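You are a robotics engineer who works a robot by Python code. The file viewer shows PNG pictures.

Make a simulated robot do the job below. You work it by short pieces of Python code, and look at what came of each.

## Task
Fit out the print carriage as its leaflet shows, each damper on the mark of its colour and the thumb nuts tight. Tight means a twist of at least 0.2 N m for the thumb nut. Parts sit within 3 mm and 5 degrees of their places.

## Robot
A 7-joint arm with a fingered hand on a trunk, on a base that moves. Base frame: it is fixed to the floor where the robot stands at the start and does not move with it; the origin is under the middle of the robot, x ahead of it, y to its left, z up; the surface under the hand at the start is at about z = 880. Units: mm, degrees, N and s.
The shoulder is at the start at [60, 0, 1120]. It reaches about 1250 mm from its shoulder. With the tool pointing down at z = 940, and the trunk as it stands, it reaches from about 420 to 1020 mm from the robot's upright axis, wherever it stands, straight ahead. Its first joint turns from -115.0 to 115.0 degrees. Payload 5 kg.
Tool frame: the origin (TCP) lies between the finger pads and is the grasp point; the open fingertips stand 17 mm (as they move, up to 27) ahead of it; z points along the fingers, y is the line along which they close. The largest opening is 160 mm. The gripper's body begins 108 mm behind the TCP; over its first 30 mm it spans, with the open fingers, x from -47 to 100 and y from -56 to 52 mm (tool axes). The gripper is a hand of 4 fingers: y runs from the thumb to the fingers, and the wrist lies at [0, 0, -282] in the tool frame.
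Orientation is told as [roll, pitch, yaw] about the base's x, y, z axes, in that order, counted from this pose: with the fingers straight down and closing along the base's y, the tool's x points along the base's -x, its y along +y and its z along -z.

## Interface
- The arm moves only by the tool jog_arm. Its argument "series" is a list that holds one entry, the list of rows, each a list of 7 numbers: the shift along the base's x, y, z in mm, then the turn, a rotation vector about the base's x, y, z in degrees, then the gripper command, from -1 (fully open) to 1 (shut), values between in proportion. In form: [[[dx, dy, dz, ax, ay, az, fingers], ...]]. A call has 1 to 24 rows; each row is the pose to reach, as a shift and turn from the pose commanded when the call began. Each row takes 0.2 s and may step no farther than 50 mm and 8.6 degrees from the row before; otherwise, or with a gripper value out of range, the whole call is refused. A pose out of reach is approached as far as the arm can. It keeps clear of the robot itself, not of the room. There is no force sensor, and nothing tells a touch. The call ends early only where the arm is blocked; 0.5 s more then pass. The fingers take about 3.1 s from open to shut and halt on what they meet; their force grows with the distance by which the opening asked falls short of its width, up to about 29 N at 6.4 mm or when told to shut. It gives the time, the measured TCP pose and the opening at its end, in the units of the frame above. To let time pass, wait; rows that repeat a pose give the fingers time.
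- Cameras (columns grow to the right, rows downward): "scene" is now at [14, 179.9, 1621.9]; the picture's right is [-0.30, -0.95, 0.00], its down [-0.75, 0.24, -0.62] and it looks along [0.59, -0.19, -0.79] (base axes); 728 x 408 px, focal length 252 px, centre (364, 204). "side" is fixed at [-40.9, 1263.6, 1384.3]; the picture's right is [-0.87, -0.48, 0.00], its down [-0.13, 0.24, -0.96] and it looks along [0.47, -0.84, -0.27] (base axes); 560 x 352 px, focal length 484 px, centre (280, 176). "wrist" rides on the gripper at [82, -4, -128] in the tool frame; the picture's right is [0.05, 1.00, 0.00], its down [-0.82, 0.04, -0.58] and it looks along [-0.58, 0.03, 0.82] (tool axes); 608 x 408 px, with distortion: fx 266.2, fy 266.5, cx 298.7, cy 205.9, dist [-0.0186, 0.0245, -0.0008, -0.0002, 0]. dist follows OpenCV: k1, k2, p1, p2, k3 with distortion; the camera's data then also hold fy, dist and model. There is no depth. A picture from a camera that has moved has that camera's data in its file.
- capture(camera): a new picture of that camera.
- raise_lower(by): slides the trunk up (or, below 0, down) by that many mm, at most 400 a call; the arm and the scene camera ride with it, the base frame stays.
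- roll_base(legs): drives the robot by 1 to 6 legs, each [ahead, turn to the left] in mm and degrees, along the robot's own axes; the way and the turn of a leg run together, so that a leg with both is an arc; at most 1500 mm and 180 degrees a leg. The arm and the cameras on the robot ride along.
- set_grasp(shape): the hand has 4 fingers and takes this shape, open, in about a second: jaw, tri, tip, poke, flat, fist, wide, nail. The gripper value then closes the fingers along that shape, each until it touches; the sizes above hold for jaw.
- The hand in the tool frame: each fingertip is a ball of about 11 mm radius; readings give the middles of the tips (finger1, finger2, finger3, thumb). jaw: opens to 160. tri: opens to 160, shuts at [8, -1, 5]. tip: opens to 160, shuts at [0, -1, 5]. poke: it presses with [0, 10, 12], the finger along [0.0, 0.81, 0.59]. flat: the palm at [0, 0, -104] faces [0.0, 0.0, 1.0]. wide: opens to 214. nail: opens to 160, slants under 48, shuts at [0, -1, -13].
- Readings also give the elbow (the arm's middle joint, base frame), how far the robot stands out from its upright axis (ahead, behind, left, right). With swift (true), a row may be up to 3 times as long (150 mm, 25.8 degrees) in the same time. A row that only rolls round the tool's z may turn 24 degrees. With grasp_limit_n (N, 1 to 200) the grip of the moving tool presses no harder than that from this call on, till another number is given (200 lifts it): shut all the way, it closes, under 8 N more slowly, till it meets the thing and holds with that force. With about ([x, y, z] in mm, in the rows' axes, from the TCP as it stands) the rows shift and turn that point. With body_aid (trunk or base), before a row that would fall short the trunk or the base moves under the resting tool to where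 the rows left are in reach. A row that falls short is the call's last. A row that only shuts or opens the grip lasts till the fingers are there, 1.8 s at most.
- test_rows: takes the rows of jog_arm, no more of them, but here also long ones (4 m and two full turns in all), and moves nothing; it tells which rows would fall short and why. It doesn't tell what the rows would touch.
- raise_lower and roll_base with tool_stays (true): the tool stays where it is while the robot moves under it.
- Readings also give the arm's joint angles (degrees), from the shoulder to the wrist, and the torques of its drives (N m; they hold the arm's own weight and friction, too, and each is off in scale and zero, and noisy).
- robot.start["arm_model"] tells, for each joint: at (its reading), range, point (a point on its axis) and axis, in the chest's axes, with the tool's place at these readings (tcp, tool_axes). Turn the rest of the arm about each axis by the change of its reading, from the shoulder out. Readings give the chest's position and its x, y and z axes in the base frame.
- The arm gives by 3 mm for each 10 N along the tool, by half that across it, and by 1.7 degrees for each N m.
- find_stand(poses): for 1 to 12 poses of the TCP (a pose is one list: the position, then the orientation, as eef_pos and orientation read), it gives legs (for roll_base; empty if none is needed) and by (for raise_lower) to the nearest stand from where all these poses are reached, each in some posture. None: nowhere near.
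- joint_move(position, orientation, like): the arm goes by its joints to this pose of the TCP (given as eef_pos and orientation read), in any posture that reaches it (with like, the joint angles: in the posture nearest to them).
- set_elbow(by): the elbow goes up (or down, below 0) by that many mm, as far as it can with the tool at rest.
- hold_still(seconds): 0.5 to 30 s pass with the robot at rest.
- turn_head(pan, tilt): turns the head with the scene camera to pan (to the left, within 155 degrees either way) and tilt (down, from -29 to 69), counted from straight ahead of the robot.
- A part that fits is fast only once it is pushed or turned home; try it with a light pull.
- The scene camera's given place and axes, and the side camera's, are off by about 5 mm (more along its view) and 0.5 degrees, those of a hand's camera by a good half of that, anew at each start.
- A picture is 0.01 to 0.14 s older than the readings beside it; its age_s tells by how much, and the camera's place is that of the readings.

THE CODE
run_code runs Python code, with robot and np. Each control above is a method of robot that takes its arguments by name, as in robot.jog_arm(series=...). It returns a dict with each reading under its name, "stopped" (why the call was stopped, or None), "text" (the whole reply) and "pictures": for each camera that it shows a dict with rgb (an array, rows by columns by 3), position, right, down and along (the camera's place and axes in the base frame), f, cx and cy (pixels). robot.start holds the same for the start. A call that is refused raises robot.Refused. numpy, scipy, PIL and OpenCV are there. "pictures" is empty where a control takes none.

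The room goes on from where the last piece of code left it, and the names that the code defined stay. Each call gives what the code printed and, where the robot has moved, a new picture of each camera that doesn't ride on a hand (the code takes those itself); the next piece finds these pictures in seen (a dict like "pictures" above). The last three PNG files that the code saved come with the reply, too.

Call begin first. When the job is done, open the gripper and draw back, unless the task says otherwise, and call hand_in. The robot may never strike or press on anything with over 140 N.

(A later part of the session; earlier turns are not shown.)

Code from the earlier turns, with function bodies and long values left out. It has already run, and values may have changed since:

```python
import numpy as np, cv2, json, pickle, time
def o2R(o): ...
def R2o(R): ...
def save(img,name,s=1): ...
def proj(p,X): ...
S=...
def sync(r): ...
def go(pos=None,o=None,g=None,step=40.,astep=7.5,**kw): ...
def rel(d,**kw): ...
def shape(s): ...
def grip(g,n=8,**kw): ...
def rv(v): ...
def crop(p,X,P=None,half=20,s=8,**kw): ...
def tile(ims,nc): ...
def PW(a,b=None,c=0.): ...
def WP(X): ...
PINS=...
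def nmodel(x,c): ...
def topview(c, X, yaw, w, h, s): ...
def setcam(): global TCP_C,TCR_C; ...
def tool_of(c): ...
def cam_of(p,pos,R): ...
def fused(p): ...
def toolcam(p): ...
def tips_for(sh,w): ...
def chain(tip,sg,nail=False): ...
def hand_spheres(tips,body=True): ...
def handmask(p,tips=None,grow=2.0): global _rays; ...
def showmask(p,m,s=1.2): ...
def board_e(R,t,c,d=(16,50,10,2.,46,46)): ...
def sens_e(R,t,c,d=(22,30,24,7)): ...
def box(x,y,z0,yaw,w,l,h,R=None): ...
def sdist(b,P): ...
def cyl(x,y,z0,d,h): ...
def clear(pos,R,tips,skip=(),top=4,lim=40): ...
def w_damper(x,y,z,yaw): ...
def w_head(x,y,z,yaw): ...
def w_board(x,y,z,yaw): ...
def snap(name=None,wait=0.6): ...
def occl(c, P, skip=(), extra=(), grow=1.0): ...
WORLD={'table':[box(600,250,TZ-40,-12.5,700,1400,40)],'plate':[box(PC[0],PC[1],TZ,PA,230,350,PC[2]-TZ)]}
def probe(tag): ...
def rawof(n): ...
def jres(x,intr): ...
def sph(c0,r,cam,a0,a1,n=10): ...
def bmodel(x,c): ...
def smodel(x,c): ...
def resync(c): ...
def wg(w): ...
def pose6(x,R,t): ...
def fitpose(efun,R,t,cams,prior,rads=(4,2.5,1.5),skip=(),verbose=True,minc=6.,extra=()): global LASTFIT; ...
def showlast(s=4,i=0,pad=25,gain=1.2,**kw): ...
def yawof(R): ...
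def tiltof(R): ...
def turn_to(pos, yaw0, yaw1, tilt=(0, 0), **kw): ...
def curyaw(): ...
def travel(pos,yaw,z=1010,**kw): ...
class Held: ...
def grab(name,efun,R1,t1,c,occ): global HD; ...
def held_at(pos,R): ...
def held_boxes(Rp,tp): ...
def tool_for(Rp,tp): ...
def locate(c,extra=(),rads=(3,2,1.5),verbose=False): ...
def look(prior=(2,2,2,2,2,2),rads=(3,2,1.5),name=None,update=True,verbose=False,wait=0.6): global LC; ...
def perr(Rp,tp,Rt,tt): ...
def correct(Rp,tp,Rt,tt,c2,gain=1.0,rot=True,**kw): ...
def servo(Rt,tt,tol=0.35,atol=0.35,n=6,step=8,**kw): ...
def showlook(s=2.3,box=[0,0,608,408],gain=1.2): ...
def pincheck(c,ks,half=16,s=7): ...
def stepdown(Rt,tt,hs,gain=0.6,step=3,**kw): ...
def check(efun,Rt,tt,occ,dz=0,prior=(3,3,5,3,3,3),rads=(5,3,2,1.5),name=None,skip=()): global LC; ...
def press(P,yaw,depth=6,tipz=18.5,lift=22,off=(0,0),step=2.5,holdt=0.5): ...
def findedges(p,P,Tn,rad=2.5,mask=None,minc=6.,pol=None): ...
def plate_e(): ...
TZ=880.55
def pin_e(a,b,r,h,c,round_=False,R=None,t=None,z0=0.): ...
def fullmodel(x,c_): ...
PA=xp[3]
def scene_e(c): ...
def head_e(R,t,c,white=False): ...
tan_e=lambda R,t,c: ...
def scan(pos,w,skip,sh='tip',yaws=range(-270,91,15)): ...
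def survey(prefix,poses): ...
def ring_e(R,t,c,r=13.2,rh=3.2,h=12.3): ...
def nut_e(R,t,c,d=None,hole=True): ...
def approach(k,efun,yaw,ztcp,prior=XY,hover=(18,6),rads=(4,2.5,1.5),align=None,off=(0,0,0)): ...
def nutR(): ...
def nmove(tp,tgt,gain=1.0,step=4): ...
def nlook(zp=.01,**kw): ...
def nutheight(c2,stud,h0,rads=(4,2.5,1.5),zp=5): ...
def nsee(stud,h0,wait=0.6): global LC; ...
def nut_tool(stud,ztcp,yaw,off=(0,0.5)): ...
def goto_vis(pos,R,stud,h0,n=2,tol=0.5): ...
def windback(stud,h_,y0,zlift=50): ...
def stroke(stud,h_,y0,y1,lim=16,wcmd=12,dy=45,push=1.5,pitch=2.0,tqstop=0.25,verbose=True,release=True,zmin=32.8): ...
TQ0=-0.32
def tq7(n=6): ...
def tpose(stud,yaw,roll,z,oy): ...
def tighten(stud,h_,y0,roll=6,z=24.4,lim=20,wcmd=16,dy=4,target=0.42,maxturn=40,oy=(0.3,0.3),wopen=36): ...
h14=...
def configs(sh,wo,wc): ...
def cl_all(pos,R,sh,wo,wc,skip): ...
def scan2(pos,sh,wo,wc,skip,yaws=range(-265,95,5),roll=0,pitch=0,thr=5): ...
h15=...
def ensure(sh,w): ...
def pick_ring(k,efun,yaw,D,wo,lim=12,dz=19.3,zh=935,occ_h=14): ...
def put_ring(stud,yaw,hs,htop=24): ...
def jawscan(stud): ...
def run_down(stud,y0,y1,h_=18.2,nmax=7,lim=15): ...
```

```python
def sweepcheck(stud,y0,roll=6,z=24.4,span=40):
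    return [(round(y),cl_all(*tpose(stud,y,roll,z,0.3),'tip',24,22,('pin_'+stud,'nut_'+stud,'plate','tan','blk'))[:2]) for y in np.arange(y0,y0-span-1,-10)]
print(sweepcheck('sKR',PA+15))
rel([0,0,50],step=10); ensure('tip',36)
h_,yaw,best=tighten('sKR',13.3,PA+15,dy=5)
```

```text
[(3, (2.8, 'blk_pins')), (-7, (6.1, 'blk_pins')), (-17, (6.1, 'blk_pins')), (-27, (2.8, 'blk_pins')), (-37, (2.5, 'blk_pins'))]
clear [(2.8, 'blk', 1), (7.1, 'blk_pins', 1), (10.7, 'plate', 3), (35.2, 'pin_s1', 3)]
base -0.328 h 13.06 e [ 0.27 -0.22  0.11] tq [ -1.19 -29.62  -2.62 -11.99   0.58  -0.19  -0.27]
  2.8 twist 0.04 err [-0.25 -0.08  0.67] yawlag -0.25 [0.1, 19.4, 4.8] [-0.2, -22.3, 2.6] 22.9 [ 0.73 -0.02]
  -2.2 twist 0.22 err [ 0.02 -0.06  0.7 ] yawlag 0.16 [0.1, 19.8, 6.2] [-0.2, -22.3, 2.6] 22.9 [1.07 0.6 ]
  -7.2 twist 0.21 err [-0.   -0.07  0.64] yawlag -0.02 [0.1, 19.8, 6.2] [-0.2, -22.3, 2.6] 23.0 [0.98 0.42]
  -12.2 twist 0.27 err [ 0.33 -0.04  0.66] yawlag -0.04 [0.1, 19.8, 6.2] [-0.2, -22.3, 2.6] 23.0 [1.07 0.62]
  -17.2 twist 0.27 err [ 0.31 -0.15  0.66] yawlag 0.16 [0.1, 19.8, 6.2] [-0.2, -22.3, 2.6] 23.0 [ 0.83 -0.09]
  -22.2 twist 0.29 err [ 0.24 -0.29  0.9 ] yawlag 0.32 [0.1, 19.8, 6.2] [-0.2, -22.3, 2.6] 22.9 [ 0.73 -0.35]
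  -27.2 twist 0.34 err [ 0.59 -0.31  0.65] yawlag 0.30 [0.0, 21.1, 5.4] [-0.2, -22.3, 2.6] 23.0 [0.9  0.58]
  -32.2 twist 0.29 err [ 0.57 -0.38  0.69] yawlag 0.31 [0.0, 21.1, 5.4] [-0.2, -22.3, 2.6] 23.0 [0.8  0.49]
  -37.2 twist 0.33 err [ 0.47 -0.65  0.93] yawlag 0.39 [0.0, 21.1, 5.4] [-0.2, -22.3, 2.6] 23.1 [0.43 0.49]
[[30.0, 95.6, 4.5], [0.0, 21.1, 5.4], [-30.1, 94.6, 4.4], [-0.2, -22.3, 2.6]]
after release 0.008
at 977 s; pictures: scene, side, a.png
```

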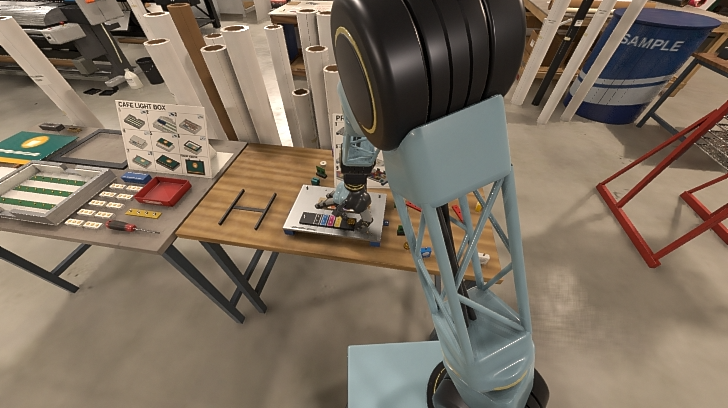

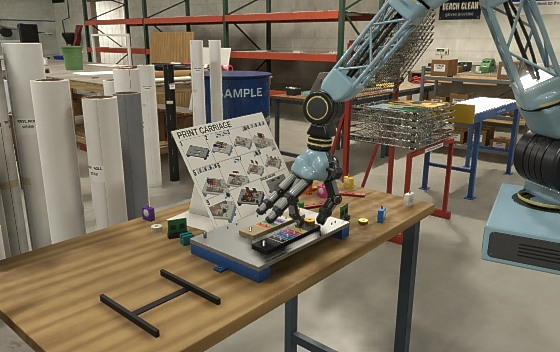

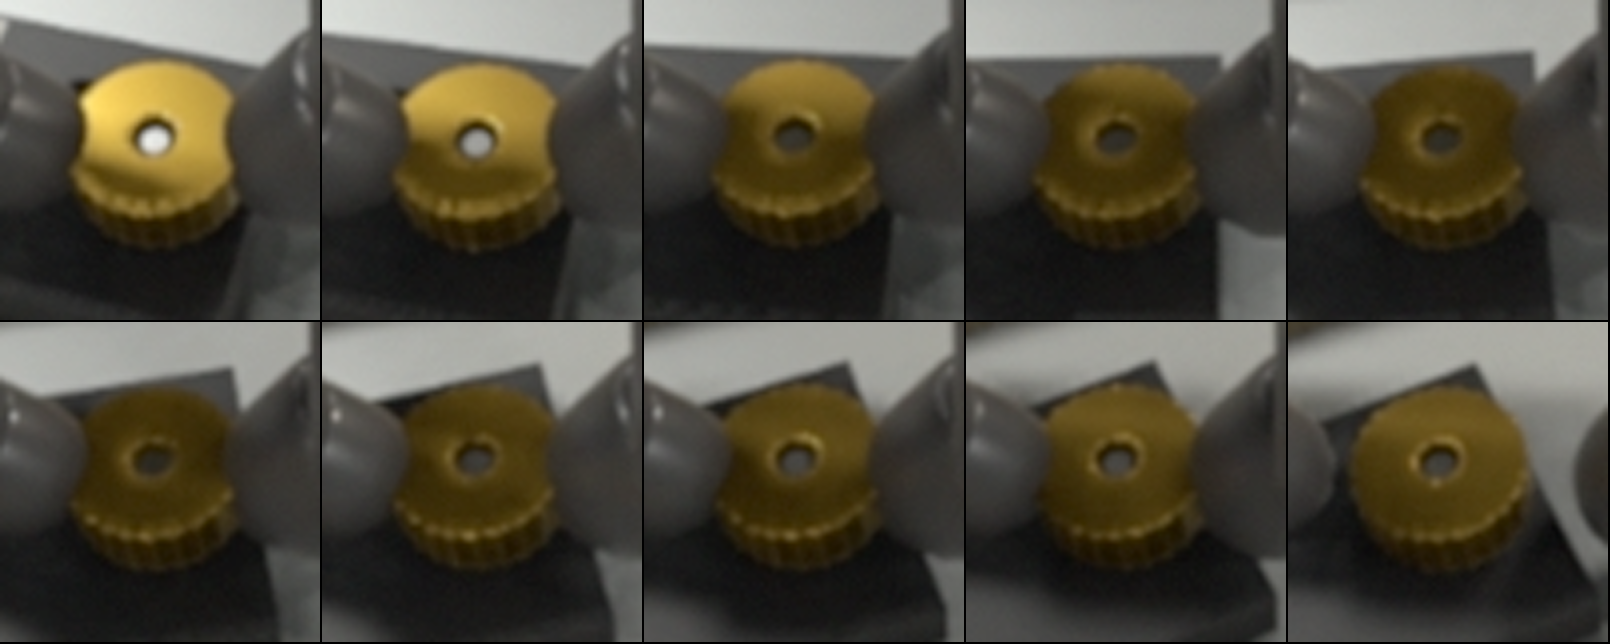

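```python
WORLD['nut_sKR']=[cyl(*PW(-65,-65,12.5),26,14)]
rel([0,0,50],step=10)
pick_ring('n2',nut_e,-160,26,36)
tp=put_ring('sTL',-105,(22.5,20.5,18.5,17))
```

```text
part in tool [ 0.13 -0.07 53.8 ] at [367.13  28.15 880.55] 0.0 n 46
 part in tool [-0.27 -0.2  27.2 ] at [366.69  27.8  880.55] 0.0 n 45
 final part in tool [ 1.49  0.47 19.33] tcp z 899.8888801708321 lag [-0.25  0.35  0.04]
grip 23.6 [[30.7, 100.7, 1.5], [0.0, 19.5, 5.8], [-30.2, 100.4, 2.8], [-0.4, -22.2, 2.6]]
in hand [ 0.86 -0.1  19.24]
lifted [ 0.68 -0.08 19.24] 23.6
[-0.02  1.71 39.19] [ 0.81  0.14 19.24]
29 [ 0.84  0.21 28.91] [ 0.99  0.63 19.24]
26 [-0.54  0.27 25.89] [ 0.95  0.61 19.24]
25.5 [ 0.69 -0.22 25.48] [ 0.96  0.6  19.24]
again [-0.59  0.32 25.65]
again [-0.24 -0.12 24.79]
22.5 [-0.19  0.14 23.41] [ 0.94  0.6  19.24] lag 0.9 [-38.17 -13.06]
20.5 [-0.84  0.1  20.28] [ 0.68  0.29 19.24] lag 0.7 [-37.7  -13.01]
18.5 [-0.73  0.01 18.28] [ 1.17 -0.37 19.24] lag 0.5 [-37.28 -12.75]
17 [-0.63 -0.34 17.95] [ 1.18 -0.33 19.24] lag 1.4 [-36.36 -11.54]
at 1009 s; pictures: scene, side, b.png, c.png
```

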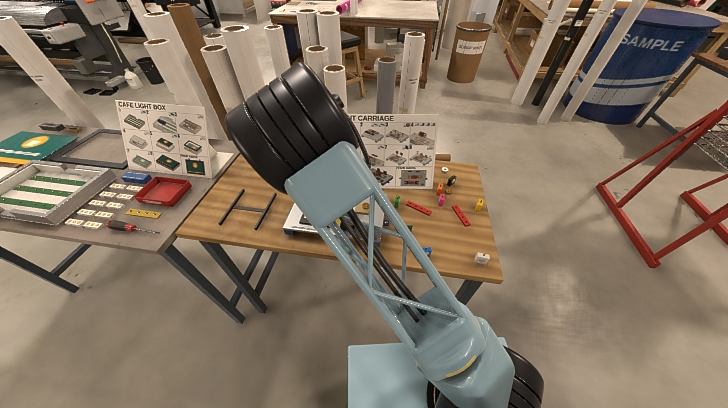

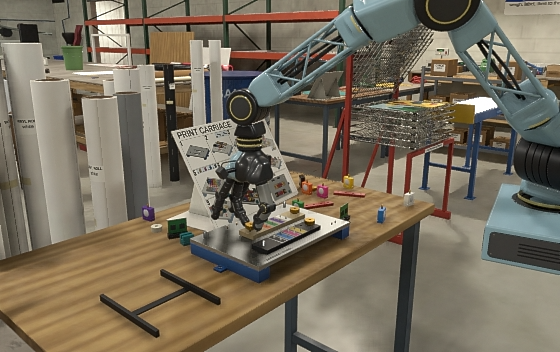

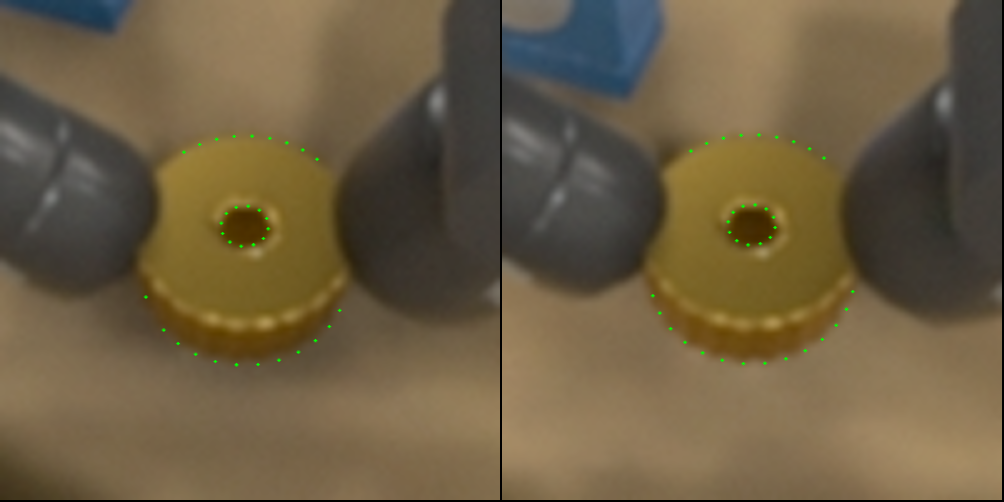

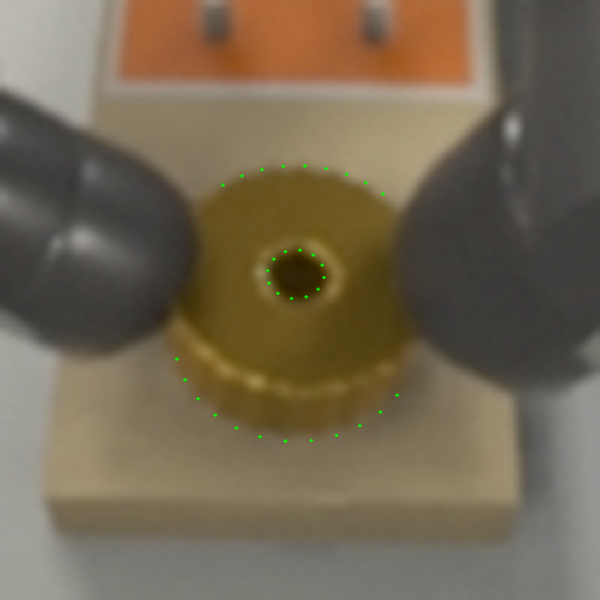

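```python
grip(wg(36),3); rel([0,0,45],step=10); ensure('jaw',36)
h_,tot=run_down('sTL',80,-200,nmax=8)
```

```text
start h 17.81 e [-0.35  0.19 -0.3 ] tq7 -0.37 q7 -138.6
released h 16.35 tq7 -0.37
280 [(20, 16.6, -0.02), (-40, 17.5, -0.04), (-100, 17.0, -0.05), (-160, 17.1, -0.08), (-200, 16.6, 0.01)]
start h 17.09 e [ 0.77 -0.17  0.32] tq7 -0.3 q7 -139.4
released h 15.65 tq7 -0.37
560 [(20, 15.6, -0.01), (-40, 16.7, -0.08), (-100, 16.1, 0.02), (-160, 16.2, -0.05), (-200, 15.8, -0.02)]
start h 16.44 e [-0.27 -0.05  0.28] tq7 -0.32 q7 -139.7
released h 14.99 tq7 -0.27
840 [(20, 15.2, 0.05), (-40, 15.7, -0.02), (-100, 15.4, -0.05), (-160, 15.4, 0.04), (-200, 15.1, -0.05)]
start h 15.56 e [-0.06 -0.51  0.06] tq7 -0.36 q7 -140.5
released h 14.32 tq7 -0.33
1120 [(20, 14.2, -0.01), (-40, 15.2, -0.05), (-100, 14.7, -0.08), (-160, 14.6, -0.07), (-200, 14.5, -0.02)]
start h 14.86 e [ 0.21  0.18 -0.1 ] tq7 -0.37 q7 -141.9
released h 13.26 tq7 -0.37
1400 [(20, 13.4, 0.03), (-40, 14.3, -0.06), (-100, 13.8, 0.04), (-160, 13.9, -0.03), (-200, 13.5, -0.02)]
start h 14.16 e [-0.01  0.1   0.4 ] tq7 -0.26 q7 -142.5
  torque up
released h 13.60 tq7 -0.37
1610 [(50, 12.8, -0.07), (20, 12.6, 0.02), (-10, 13.7, 0.01), (-40, 13.5, 0.05), (-70, 13.6, 0.05), (-100, 13.1, 0.09), (-130, 13.6, 0.17)]
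at 1189 s; pictures: scene, side, a.png
```

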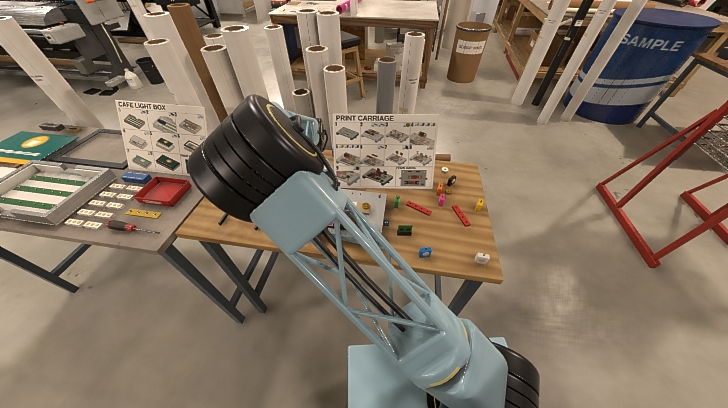

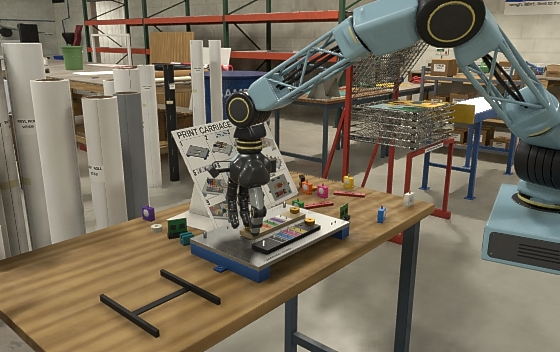

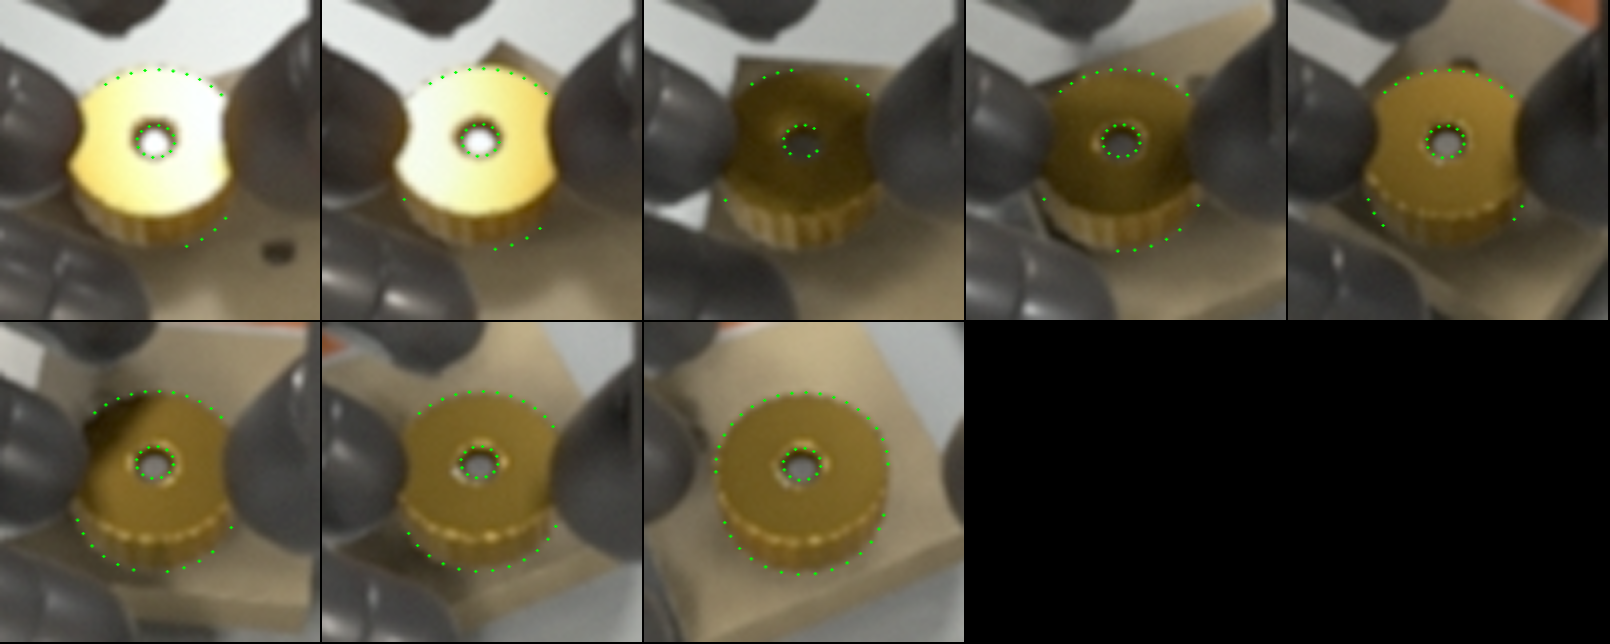

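```python
y0=PA-180+15; print(sweepcheck('sTL',y0))
rel([0,0,50],step=10); ensure('tip',36)
for i in range(3):
    h_,yaw,best=tighten('sTL',13.3,y0,dy=8,target=0.38)
    if best>0.33: break
```

```text
[(-177, (2.8, 'tan_pins')), (-187, (6.1, 'tan_pins')), (-197, (6.1, 'tan_pins')), (-207, (2.8, 'tan_pins')), (-217, (2.5, 'tan_pins'))]
clear [(2.8, 'tan', 1), (7.1, 'tan_pins', 1), (10.7, 'plate', 3), (33.0, 'nut_sTR', 2)]
base -0.34 h 13.19 e [-0.47  0.18  0.01] tq [ -1.74 -37.85 -14.25 -10.85   0.12  -0.24  -0.36]
  -177.2 twist -0.04 err [-0.43 -0.36  0.44] yawlag -0.22 [0.3, 21.2, 6.2] [0.0, -22.9, 3.9] 21.4 [-0.68 -1.07]
  -185.2 twist 0.05 err [-0.38 -0.2   0.09] yawlag 0.28 [0.2, 20.1, 5.4] [0.0, -22.9, 3.9] 21.0 [-1.09 -0.88]
  -193.2 twist 0.09 err [ 1.21 -0.01 -0.21] yawlag 0.47 [0.2, 20.1, 5.4] [0.2, -21.5, 4.2] 20.7 [-0.56 -0.2 ]
  -201.2 twist 0.22 err [ 1.5  -0.03 -0.16] yawlag 0.36 [0.2, 20.1, 5.4] [0.2, -21.5, 4.2] 20.6 [-0.78 -0.08]
  -209.2 twist 0.24 err [ 1.34  0.08 -1.  ] yawlag 0.60 [0.2, 20.1, 5.4] [0.2, -21.5, 4.2] 20.6 [-0.56 -0.14]
  -217.2 twist 0.29 err [ 1.7   0.01 -1.1 ] yawlag 0.42 [0.2, 20.1, 5.4] [0.2, -21.5, 4.2] 20.6 [-0.51  0.19]
[[29.2, 93.6, 5.6], [0.2, 20.1, 5.4], [-29.6, 94.5, 4.3], [0.2, -21.5, 4.2]]
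after release -0.03
clear [(2.8, 'tan', 1), (7.1, 'tan_pins', 1), (10.7, 'plate', 3), (33.0, 'nut_sTR', 2)]
base -0.325 h 13.24 e [0.07 0.21 0.04] tq [ -1.38 -38.06 -14.01 -10.11   0.15  -0.25  -0.41]
  -177.2 twist 0.11 err [ 0.12 -0.04  0.51] yawlag 0.01 [-0.2, 20.0, 5.3] [-0.5, -22.4, 3.5] 22.8 [-0.38 -0.45]
  -185.2 twist 0.23 err [0.1  0.05 0.56] yawlag 0.50 [0.0, 21.1, 5.9] [-0.5, -22.4, 3.5] 22.9 [-0.59 -0.53]
  -193.2 twist 0.09 err [1.2  0.05 0.72] yawlag 0.45 [0.0, 20.6, 6.3] [-0.5, -22.4, 3.5] 22.9 [-0.24  0.5 ]
  -201.2 twist 0.03 err [0.98 0.02 0.5 ] yawlag 0.10 [0.0, 20.6, 6.3] [0.0, -22.3, 3.1] 22.0 [-0.32  0.69]
  -209.2 twist 0.13 err [ 1.18 -0.02  0.02] yawlag 0.26 [0.0, 20.6, 6.3] [0.0, -22.3, 3.1] 21.2 [-0.55 -0.01]
  -217.2 twist 0.23 err [ 0.58 -0.05 -0.18] yawlag 0.50 [0.0, 20.6, 6.3] [0.0, -22.3, 3.1] 21.2 [-0.52  0.46]
[[30.5, 94.4, 4.1], [0.0, 20.6, 6.3], [-30.7, 100.0, 3.3], [0.0, -22.3, 3.1]]
after release -0.025
clear [(2.8, 'tan', 1), (7.1, 'tan_pins', 1), (10.7, 'plate', 3), (33.0, 'nut_sTR', 2)]
base -0.321 h 13.14 e [-0.66  0.02 -0.21] tq [ -1.02 -38.4  -14.14 -10.13   0.11  -0.2   -0.33]
  -177.2 twist 0.12 err [-0.28 -0.03  0.67] yawlag 0.22 [0.4, 20.1, 5.2] [0.3, -23.0, 4.0] 24.7 [ 0.45 -0.91]
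  -185.2 twist 0.25 err [-0.38 -0.3   0.29] yawlag 0.42 [0.1, 20.8, 6.1] [0.3, -23.0, 4.0] 23.9 [ 0.82 -1.28]
  -193.2 twist 0.11 err [ 1.05 -0.48  0.39] yawlag 0.24 [0.1, 20.8, 6.1] [0.3, -23.0, 4.0] 24.0 [0.88 0.19]
  -201.2 twist 0.08 err [2.11 0.15 0.26] yawlag 0.22 [-0.5, 20.2, 6.1] [0.6, -21.7, 3.1] 23.3 [0.41 0.65]
  -209.2 twist 0.13 err [ 0.69  0.33 -0.2 ] yawlag 0.19 [0.0, 20.2, 4.4] [0.6, -21.7, 3.1] 23.0 [ 0.52 -0.11]
  -217.2 twist 0.21 err [ 0.19  0.42 -0.16] yawlag 0.43 [0.0, 20.2, 4.4] [0.6, -21.7, 3.1] 23.3 [ 0.66 -0.11]
[[30.0, 106.2, 0.4], [0.0, 20.2, 4.4], [-30.2, 94.9, 3.8], [0.6, -21.7, 3.1]]
after release -0.017
at 1324 s; pictures: scene, side, a.png
```

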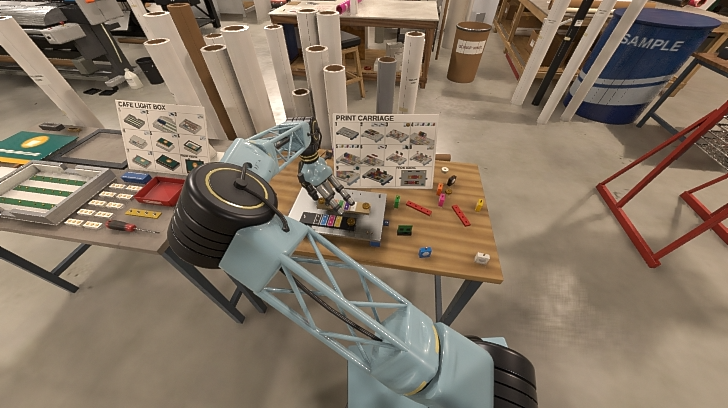

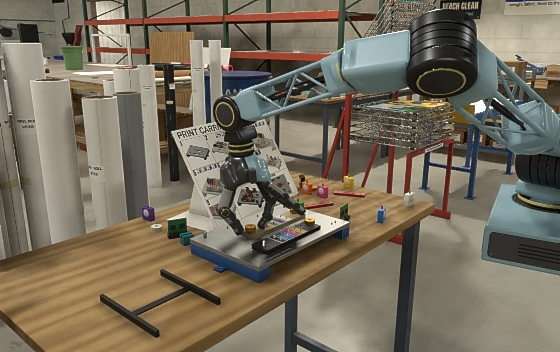

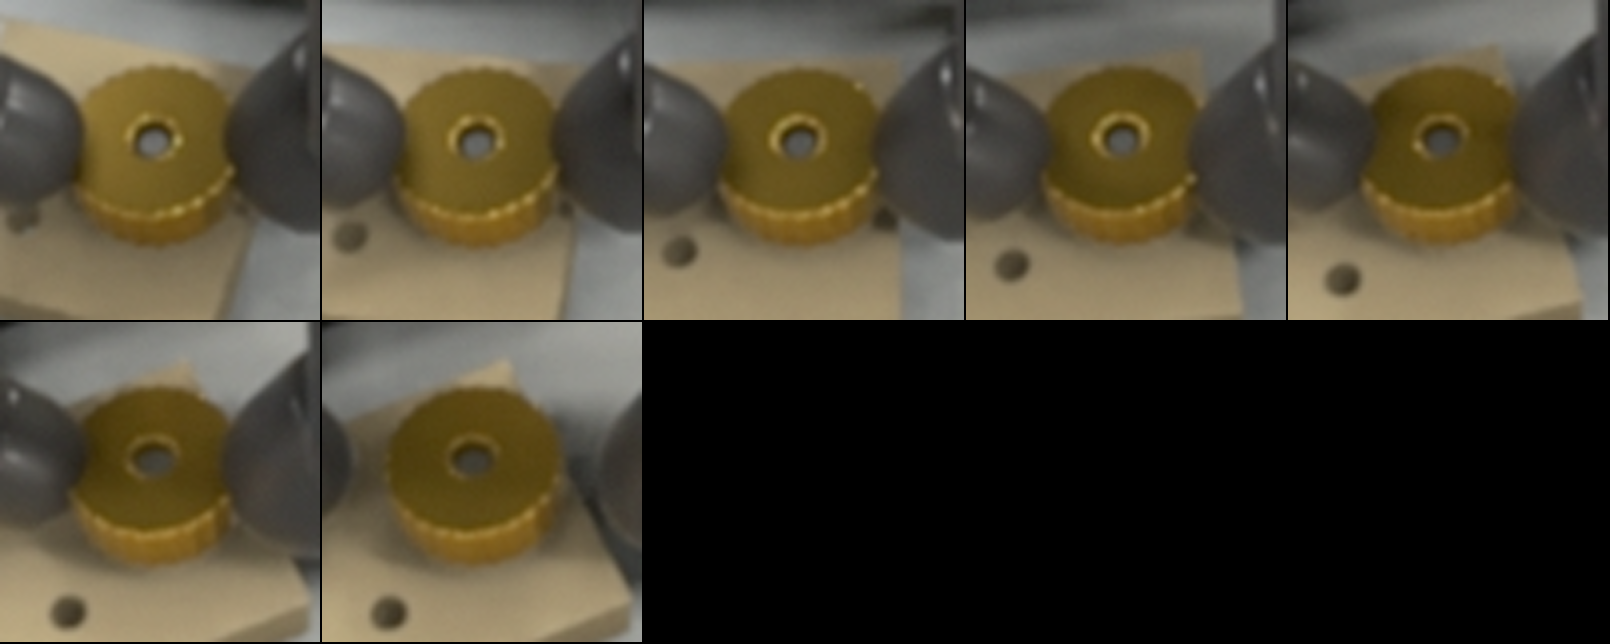

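```python
rel([0,0,45],step=10); print(S.last['joint angles'],S.last['elbow'])
go(None,[0,0,-160]); r=robot.set_elbow(by=300); sync(r); print(r['joint angles'],r['elbow'])
h_,yaw,best=tighten('sTL',13.3,PA-180+12,dy=4,target=0.38,lim=26,maxturn=32); print(S.last['joint angles'],S.last['elbow'])
```

```text
[-68.1, 57.2, -69.0, 87.5, 49.7, 76.8, 120.4] [120.4, 381.5, 1379.4]
[-41.5, 35.2, -19.6, 92.0, 14.0, 55.2, 87.2] [170.8, 200.3, 1505.3]
clear [(2.8, 'tan', 1), (7.0, 'tan_pins', 1), (10.7, 'plate', 3), (33.1, 'nut_sTR', 2)]
base -0.345 h 13.01 e [-0.07 -0.13 -0.34] tq [ -1.47 -39.46  -6.25 -13.52   0.15  -0.08  -0.29]
  -180.2 twist 0.20 err [ 0.   -0.16  0.9 ] yawlag 0.14 [0.4, 20.2, 5.7] [-0.2, -22.6, 2.7] 22.6 [0.13 0.15]
  -184.2 twist 0.24 err [-0.08  0.11  0.52] yawlag 0.77 [0.4, 20.2, 5.7] [0.3, -23.3, 3.9] 22.4 [-0.41  0.22]
  -188.2 twist 0.28 err [-0.13 -0.24  0.59] yawlag 0.44 [-0.4, 21.7, 6.0] [0.3, -23.3, 3.9] 22.4 [ 0.15 -0.21]
  -192.2 twist 0.23 err [-0.66 -0.53  0.41] yawlag 0.25 [-0.4, 21.7, 6.0] [0.3, -23.3, 3.9] 22.2 [-0.38 -0.73]
  -196.2 twist 0.11 err [-1.55 -0.76  0.25] yawlag 0.11 [-0.4, 21.7, 6.0] [0.1, -21.5, 2.8] 22.2 [-0.54 -1.44]
  -200.2 twist 0.09 err [-1.66 -0.82  0.19] yawlag 0.20 [-0.5, 19.5, 6.3] [0.1, -21.5, 2.8] 22.1 [-0.49 -1.57]
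  -204.2 twist 0.01 err [-0.96 -0.18 -0.66] yawlag 0.02 [-0.5, 19.5, 6.3] [0.1, -21.5, 2.8] 22.1 [-0.31 -0.96]
  -208.2 twist 0.08 err [-0.14 -0.19 -0.9 ] yawlag -0.14 [-0.5, 19.5, 6.3] [1.0, -21.9, 3.5] 21.5 [-0.25 -0.78]
  -212.2 twist 0.17 err [ 0.09 -0.25 -1.12] yawlag 0.35 [-0.5, 19.5, 6.3] [0.2, -22.1, 3.3] 20.9 [ 0.42 -0.34]
[[29.6, 100.1, 3.2], [-0.5, 19.5, 6.3], [-29.9, 94.0, 5.1], [0.2, -22.1, 3.3]]
after release 0.027
[-50.4, 43.2, -32.4, 88.9, 21.5, 59.8, 134.7] [175.7, 267.6, 1459.1]
at 1381 s; pictures: scene, side, a.png
```

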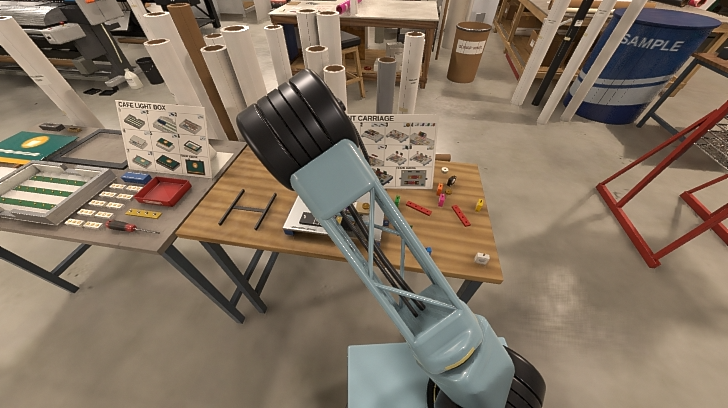

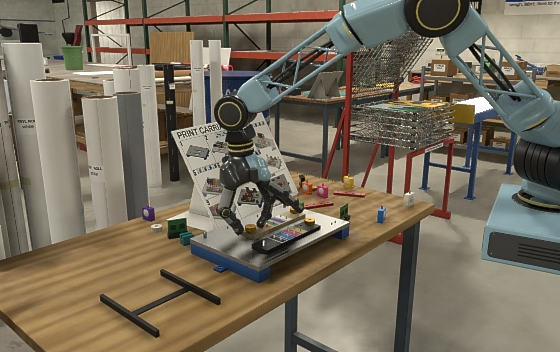

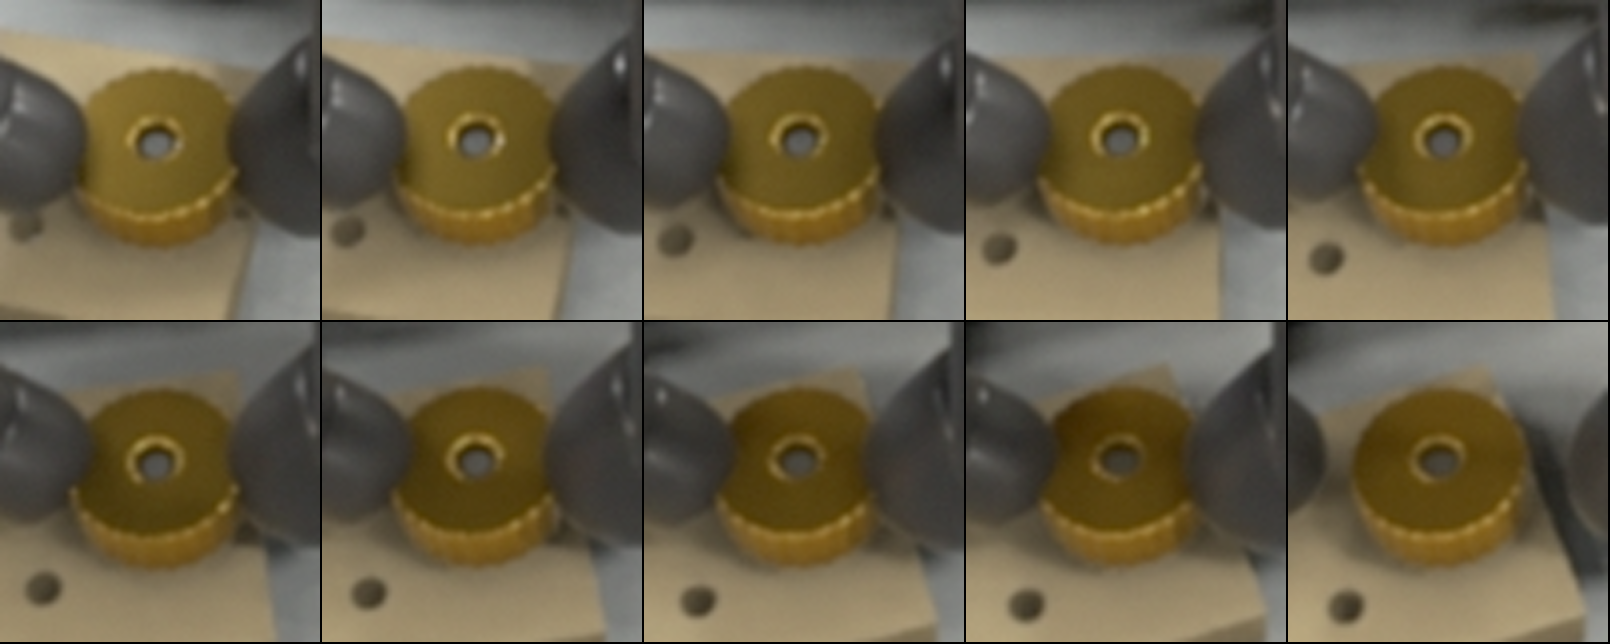

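```python
h16=r'''
def knurl(c2,stud,z0=13.2):
    ctr=PW(*PINS[stud][:2],0); v=c2['position']-ctr; a0=np.degrees(np.arctan2(v[1],v[0])); A=a0+np.arange(-50,50.1,0.5); Z=np.arange(z0+12.5,z0+2,-0.25)
    P=ctr+np.stack([13*np.cos(np.radians(A))[None]+0*Z[:,None],13*np.sin(np.radians(A))[None]+0*Z[:,None],Z[:,None]+0*A[None]],-1)
    m=proj(c2,P.reshape(-1,3)).reshape(P.shape[:2]+(2,)).astype(np.float32); im=cv2.remap(c2['rgb'],m[...,0],m[...,1],cv2.INTER_CUBIC)
    g=np.log(im[8:-4].astype(float).sum(2).mean(0)+10); g=g-cv2.GaussianBlur(g[None],(0,0),14)[0]; w=np.hanning(len(A))
    return A,g*w,im
def kphase(k,N=24):
    z=(k[1]*np.exp(1j*N*np.radians(k[0]))).sum(); return np.degrees(np.angle(z))/N,abs(z)
def tighten(stud,h_,y0,roll=6,z=24.4,lim=20,wcmd=16,dy=4,target=0.42,maxturn=40,oy=(0.3,0.3),wopen=36):
    global KN
    pos,R=tpose(stud,y0,roll,z,oy[0]); print('clear',clear(pos,R,tips_for(S.last['shape'],wopen),skip=['pin_'+stud,'nut_'+stud]))
    go(pos+[0,0,20],R,step=15); h_,c2=nsee(stud,h_); resync(c2); go(pos+[0,0,3],R,step=6)
    h_,c2,e=goto_vis(pos,R,stud,h_,n=3); resync(c2); base=tq7(10); print('base',round(base,3),'h',round(h_,2),'e',e,'tq',c2['tq'])
    KN=[knurl(c2,stud)]; print('  knurl',np.round(kphase(KN[-1],KNN),2))
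    grip(wg(wcmd),3,grasp_limit_n=lim); yaw=y0; best=0; ims=[]; hist=[]
    while yaw>=y0-maxturn:
        pos,R=tpose(stud,yaw,roll,z,oy[1]); r=go(pos,R,astep=2.5); t=tq7(6)-base
        c=snap(wait=0); c2=locate(c); p,Rm=tool_of(c2); hist.append(t); KN.append(knurl(c2,stud))
        print(' ',round(yaw,1),'twist %.2f'%t,'knurl',np.round(kphase(KN[-1],KNN),1),'err',Rm.T@(p-pos),'yawlag %.2f'%((R2o(Rm)[2]-yaw+180)%360-180),S.last['fingertips'][1],S.last['fingertips'][3],S.last['gripper_width'],c2['tq'][4:6])
        ims.append(crop(c2,PW(*PINS[stud][:2],20),None,40,4,gain=1.3))
        if t>target or r['stopped'] or S.last['fingertips'][3][1]>-14: break
        yaw-=dy
    print(S.last['fingertips']); save(c2['rgb'][::-1,::-1],'b.png',2)
    grip(wg(wopen),3); print('after release',round(tq7(5)-base,3)); h_,c2=nsee(stud,h_); KN.append(knurl(c2,stud)); print('  knurl',np.round(kphase(KN[-1],KNN),2)); ims.append(crop(c2,PW(*PINS[stud][:2],20),None,40,4,gain=1.3))
    save(tile(ims,5),'a.png'); return h_,yaw,max(hist)
'''
open('h16.py','w').write(h16); exec(h16)
k=knurl(LC,'sTL'); print([(N,round(kphase(k,N)[1],2)) for N in range(16,40,2)]); KNN=max(range(18,40),key=lambda N:kphase(k,N)[1]); print(KNN); KNN=24
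rel([0,0,45],step=10); ensure('jaw',36); go(None,[0,0,-160]); r=robot.set_elbow(by=300); sync(r)
h_,yaw,best=tighten('sTL',13.3,PA-180+12,dy=4,target=0.38,lim=22,wcmd=12,maxturn=32,oy=(1,2.6))
```

```text
[(16, np.float64(0.31)), (18, np.float64(0.54)), (20, np.float64(0.61)), (22, np.float64(0.5)), (24, np.float64(0.29)), (26, np.float64(0.32)), (28, np.float64(0.44)), (30, np.float64(0.37)), (32, np.float64(0.22)), (34, np.float64(0.18)), (36, np.float64(0.17)), (38, np.float64(0.11))]
20
clear [(2.7, 'tan', 1), (7.2, 'tan_pins', 2), (10.6, 'plate', 3), (25.0, 'blk', 2)]
base -0.336 h 12.85 e [ 0.   -0.12  0.17] tq [ -1.19 -39.51  -3.31 -13.86   0.23  -0.06  -0.3 ]
  knurl [-7.49  0.68]
  -180.2 twist 0.09 knurl [3.6 3.1] err [ 0.12 -0.67 -0.44] yawlag 0.30 [0.2, 24.2, 7.0] [-0.6, -19.7, 3.8] 15.6 [-0.34 -0.34]
  -184.2 twist 0.17 knurl [3.1 2.8] err [-0.04 -0.57 -0.82] yawlag 0.25 [0.2, 23.9, 7.0] [0.1, -21.5, 3.7] 15.2 [ 0.12 -0.16]
  -188.2 twist 0.15 knurl [2.8 3. ] err [-0.13 -0.32 -0.57] yawlag 0.58 [0.2, 23.9, 7.0] [0.1, -21.5, 3.7] 15.4 [-0.32  0.11]
  -192.2 twist 0.07 knurl [3.  2.9] err [ 0.51 -0.78 -0.45] yawlag 0.51 [0.2, 23.9, 7.0] [0.1, -21.5, 3.7] 15.3 [0.47 0.39]
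  -196.2 twist 0.12 knurl [2.3 3.2] err [ 0.12 -0.51 -0.65] yawlag 0.29 [0.2, 23.9, 7.0] [0.1, -21.5, 3.7] 15.3 [ 0.04 -0.33]
  -200.2 twist 0.11 knurl [2.5 2.8] err [-0.48 -0.37 -0.51] yawlag 0.39 [-0.6, 22.7, 6.7] [0.1, -21.5, 3.7] 15.3 [-0.41  0.11]
  -204.2 twist 0.08 knurl [1.7 2.5] err [ 0.89 -0.18 -1.14] yawlag 0.26 [-0.6, 22.7, 6.7] [0.7, -21.4, 4.6] 13.4 [ 0.14 -0.29]
  -208.2 twist 0.08 knurl [0.9 2. ] err [ 1.09  0.34 -1.33] yawlag 0.20 [0.4, 23.1, 7.2] [-0.4, -20.0, 3.4] 15.1 [ 0.31 -0.01]
  -212.2 twist 0.09 knurl [1.2 2.3] err [ 1.23  0.25 -1.33] yawlag 0.42 [-0.2, 23.5, 7.3] [-0.8, -20.5, 4.7] 13.6 [0.45 0.13]
[[29.7, 13.1, 5.0], [-0.2, 23.5, 7.3], [-29.8, 11.4, 5.7], [-0.8, -20.5, 4.7]]
after release -0.03
  knurl [6.75 1.06]
at 1440 s; pictures: scene, side, b.png, a.png
```

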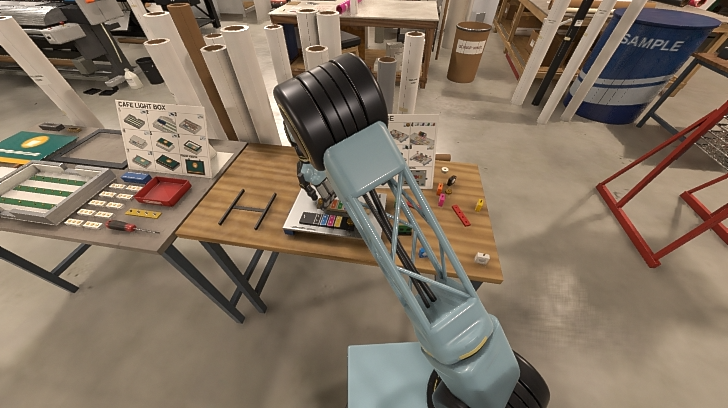

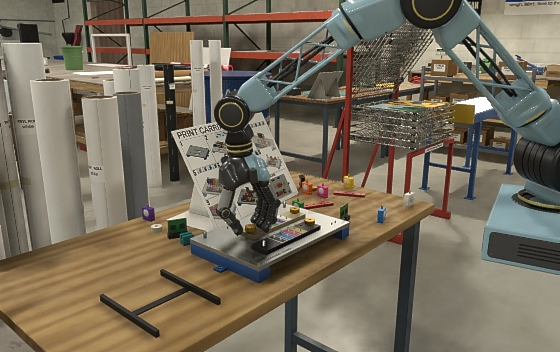

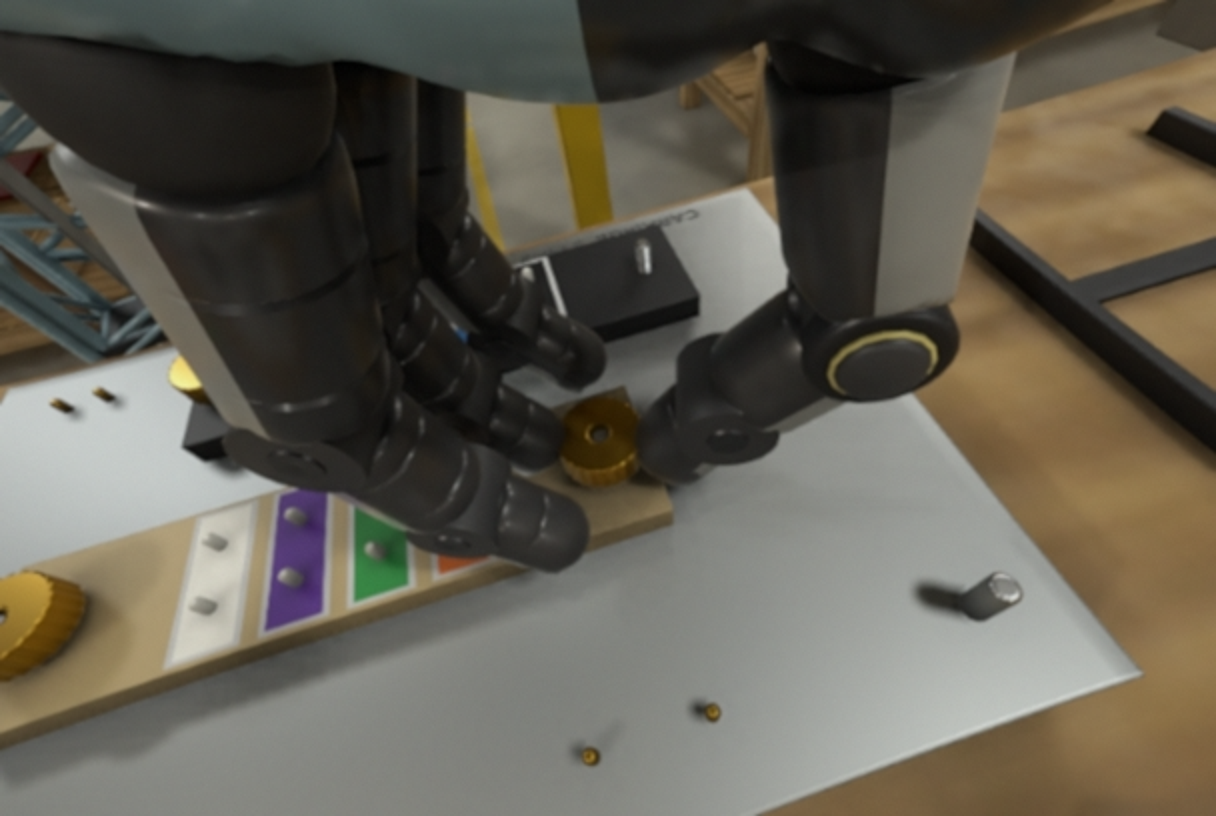

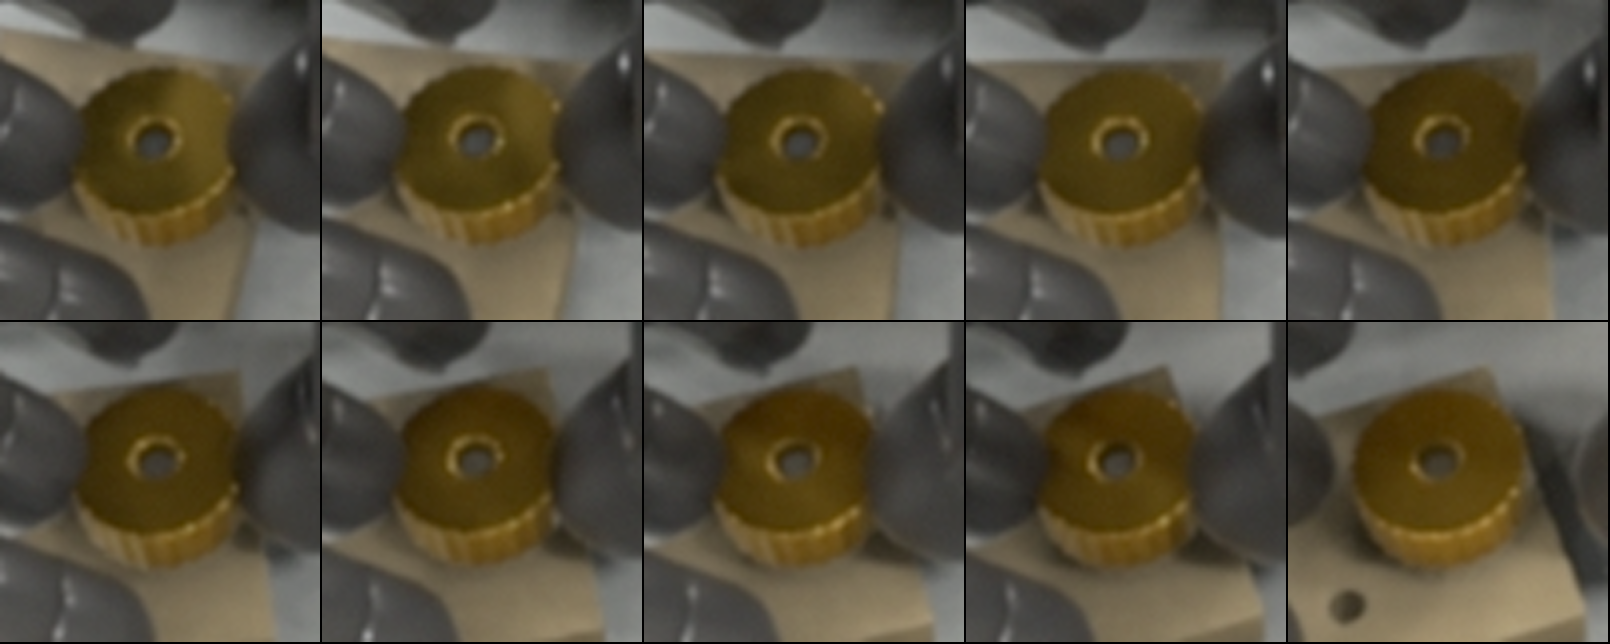

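```python
rel([0,0,45],step=10); ensure('tip',36); go(None,[0,0,-160]); r=robot.set_elbow(by=300); sync(r)
h_,yaw,best=tighten('sTL',13.3,PA-180+20,dy=3,target=0.40,lim=200,wcmd=0,maxturn=36)
```

```text
clear [(2.8, 'tan', 1), (7.7, 'tan_pins', 1), (10.7, 'plate', 3), (34.8, 'nut_sTR', 2)]
base -0.322 h 12.93 e [-0.3  -0.34  0.16] tq [ -1.43 -39.29  -3.04 -13.68   0.14  -0.13  -0.37]
  knurl [4.25 0.7 ]
  -172.2 twist 0.07 knurl [3.2 1. ] err [-0.26  0.03  0.53] yawlag 0.12 [-0.5, 18.9, 6.2] [-0.1, -21.7, 2.4] 20.4 [ 0.31 -0.4 ]
  -175.2 twist 0.21 knurl [2.5 1.1] err [-0.26 -0.14  0.64] yawlag 0.14 [0.5, 19.6, 6.1] [-0.1, -21.7, 2.4] 20.5 [ 0.45 -0.35]
  -178.2 twist 0.27 knurl [1.3 0.9] err [-0.22 -0.27  0.6 ] yawlag 0.33 [0.5, 19.6, 6.1] [-0.1, -21.7, 2.4] 20.4 [ 0.71 -0.71]
  -181.2 twist 0.31 knurl [-1.3  0.9] err [-0.24 -0.25  0.56] yawlag 0.45 [0.5, 19.6, 6.1] [-0.1, -21.7, 2.4] 20.6 [ 0.43 -0.24]
  -184.2 twist 0.31 knurl [-4.   0.8] err [-0.27 -0.25  0.56] yawlag 0.29 [0.5, 19.6, 6.1] [-0.1, -21.7, 2.4] 20.6 [ 0.54 -0.22]
  -187.2 twist 0.32 knurl [-6.4  1.1] err [-0.18 -0.39  0.51] yawlag 0.32 [0.5, 19.6, 6.1] [-0.1, -21.7, 2.4] 20.6 [ 0.87 -0.72]
  -190.2 twist 0.34 knurl [6.2 1.1] err [-0.22 -0.23  0.4 ] yawlag 0.34 [0.5, 19.6, 6.1] [-0.1, -21.7, 2.4] 20.6 [ 0.49 -0.4 ]
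  -193.2 twist 0.29 knurl [3.8 0.8] err [-0.21 -0.42  0.55] yawlag 0.56 [0.5, 19.6, 6.1] [-0.1, -21.7, 2.4] 20.6 [ 1.   -0.55]
  -196.2 twist 0.37 knurl [-0.2  0.8] err [-0.25 -0.17  0.51] yawlag 0.35 [0.5, 19.6, 6.1] [-0.1, -21.7, 2.4] 20.6 [ 0.45 -0.36]
  -199.2 twist 0.35 knurl [-2.6  0.8] err [-0.26 -0.35  0.2 ] yawlag 0.27 [0.5, 19.6, 6.1] [-0.1, -21.7, 2.4] 20.6 [ 0.6  -0.16]
  -202.2 twist 0.36 knurl [-4.9  1. ] err [-0.26 -0.24  0.24] yawlag 0.47 [0.5, 19.6, 6.1] [-0.1, -21.7, 2.4] 20.5 [ 1.23 -0.46]
  -205.2 twist 0.39 knurl [5.3 0.6] err [-0.08  0.44 -0.4 ] yawlag 0.53 [0.5, 19.6, 6.1] [0.2, -22.3, 3.6] 20.4 [ 0.33 -0.05]
  -208.2 twist 0.42 knurl [2.5 0.7] err [-0.11  0.44 -0.59] yawlag 0.63 [0.5, 19.6, 6.1] [0.2, -22.3, 3.6] 20.4 [ 0.66 -0.19]
[[29.7, 94.9, 5.2], [0.5, 19.6, 6.1], [-29.9, 94.0, 5.0], [0.2, -22.3, 3.6]]
after release -0.004
  knurl [6.68 0.32]
at 1515 s; pictures: scene, side, b.png, a.png
```

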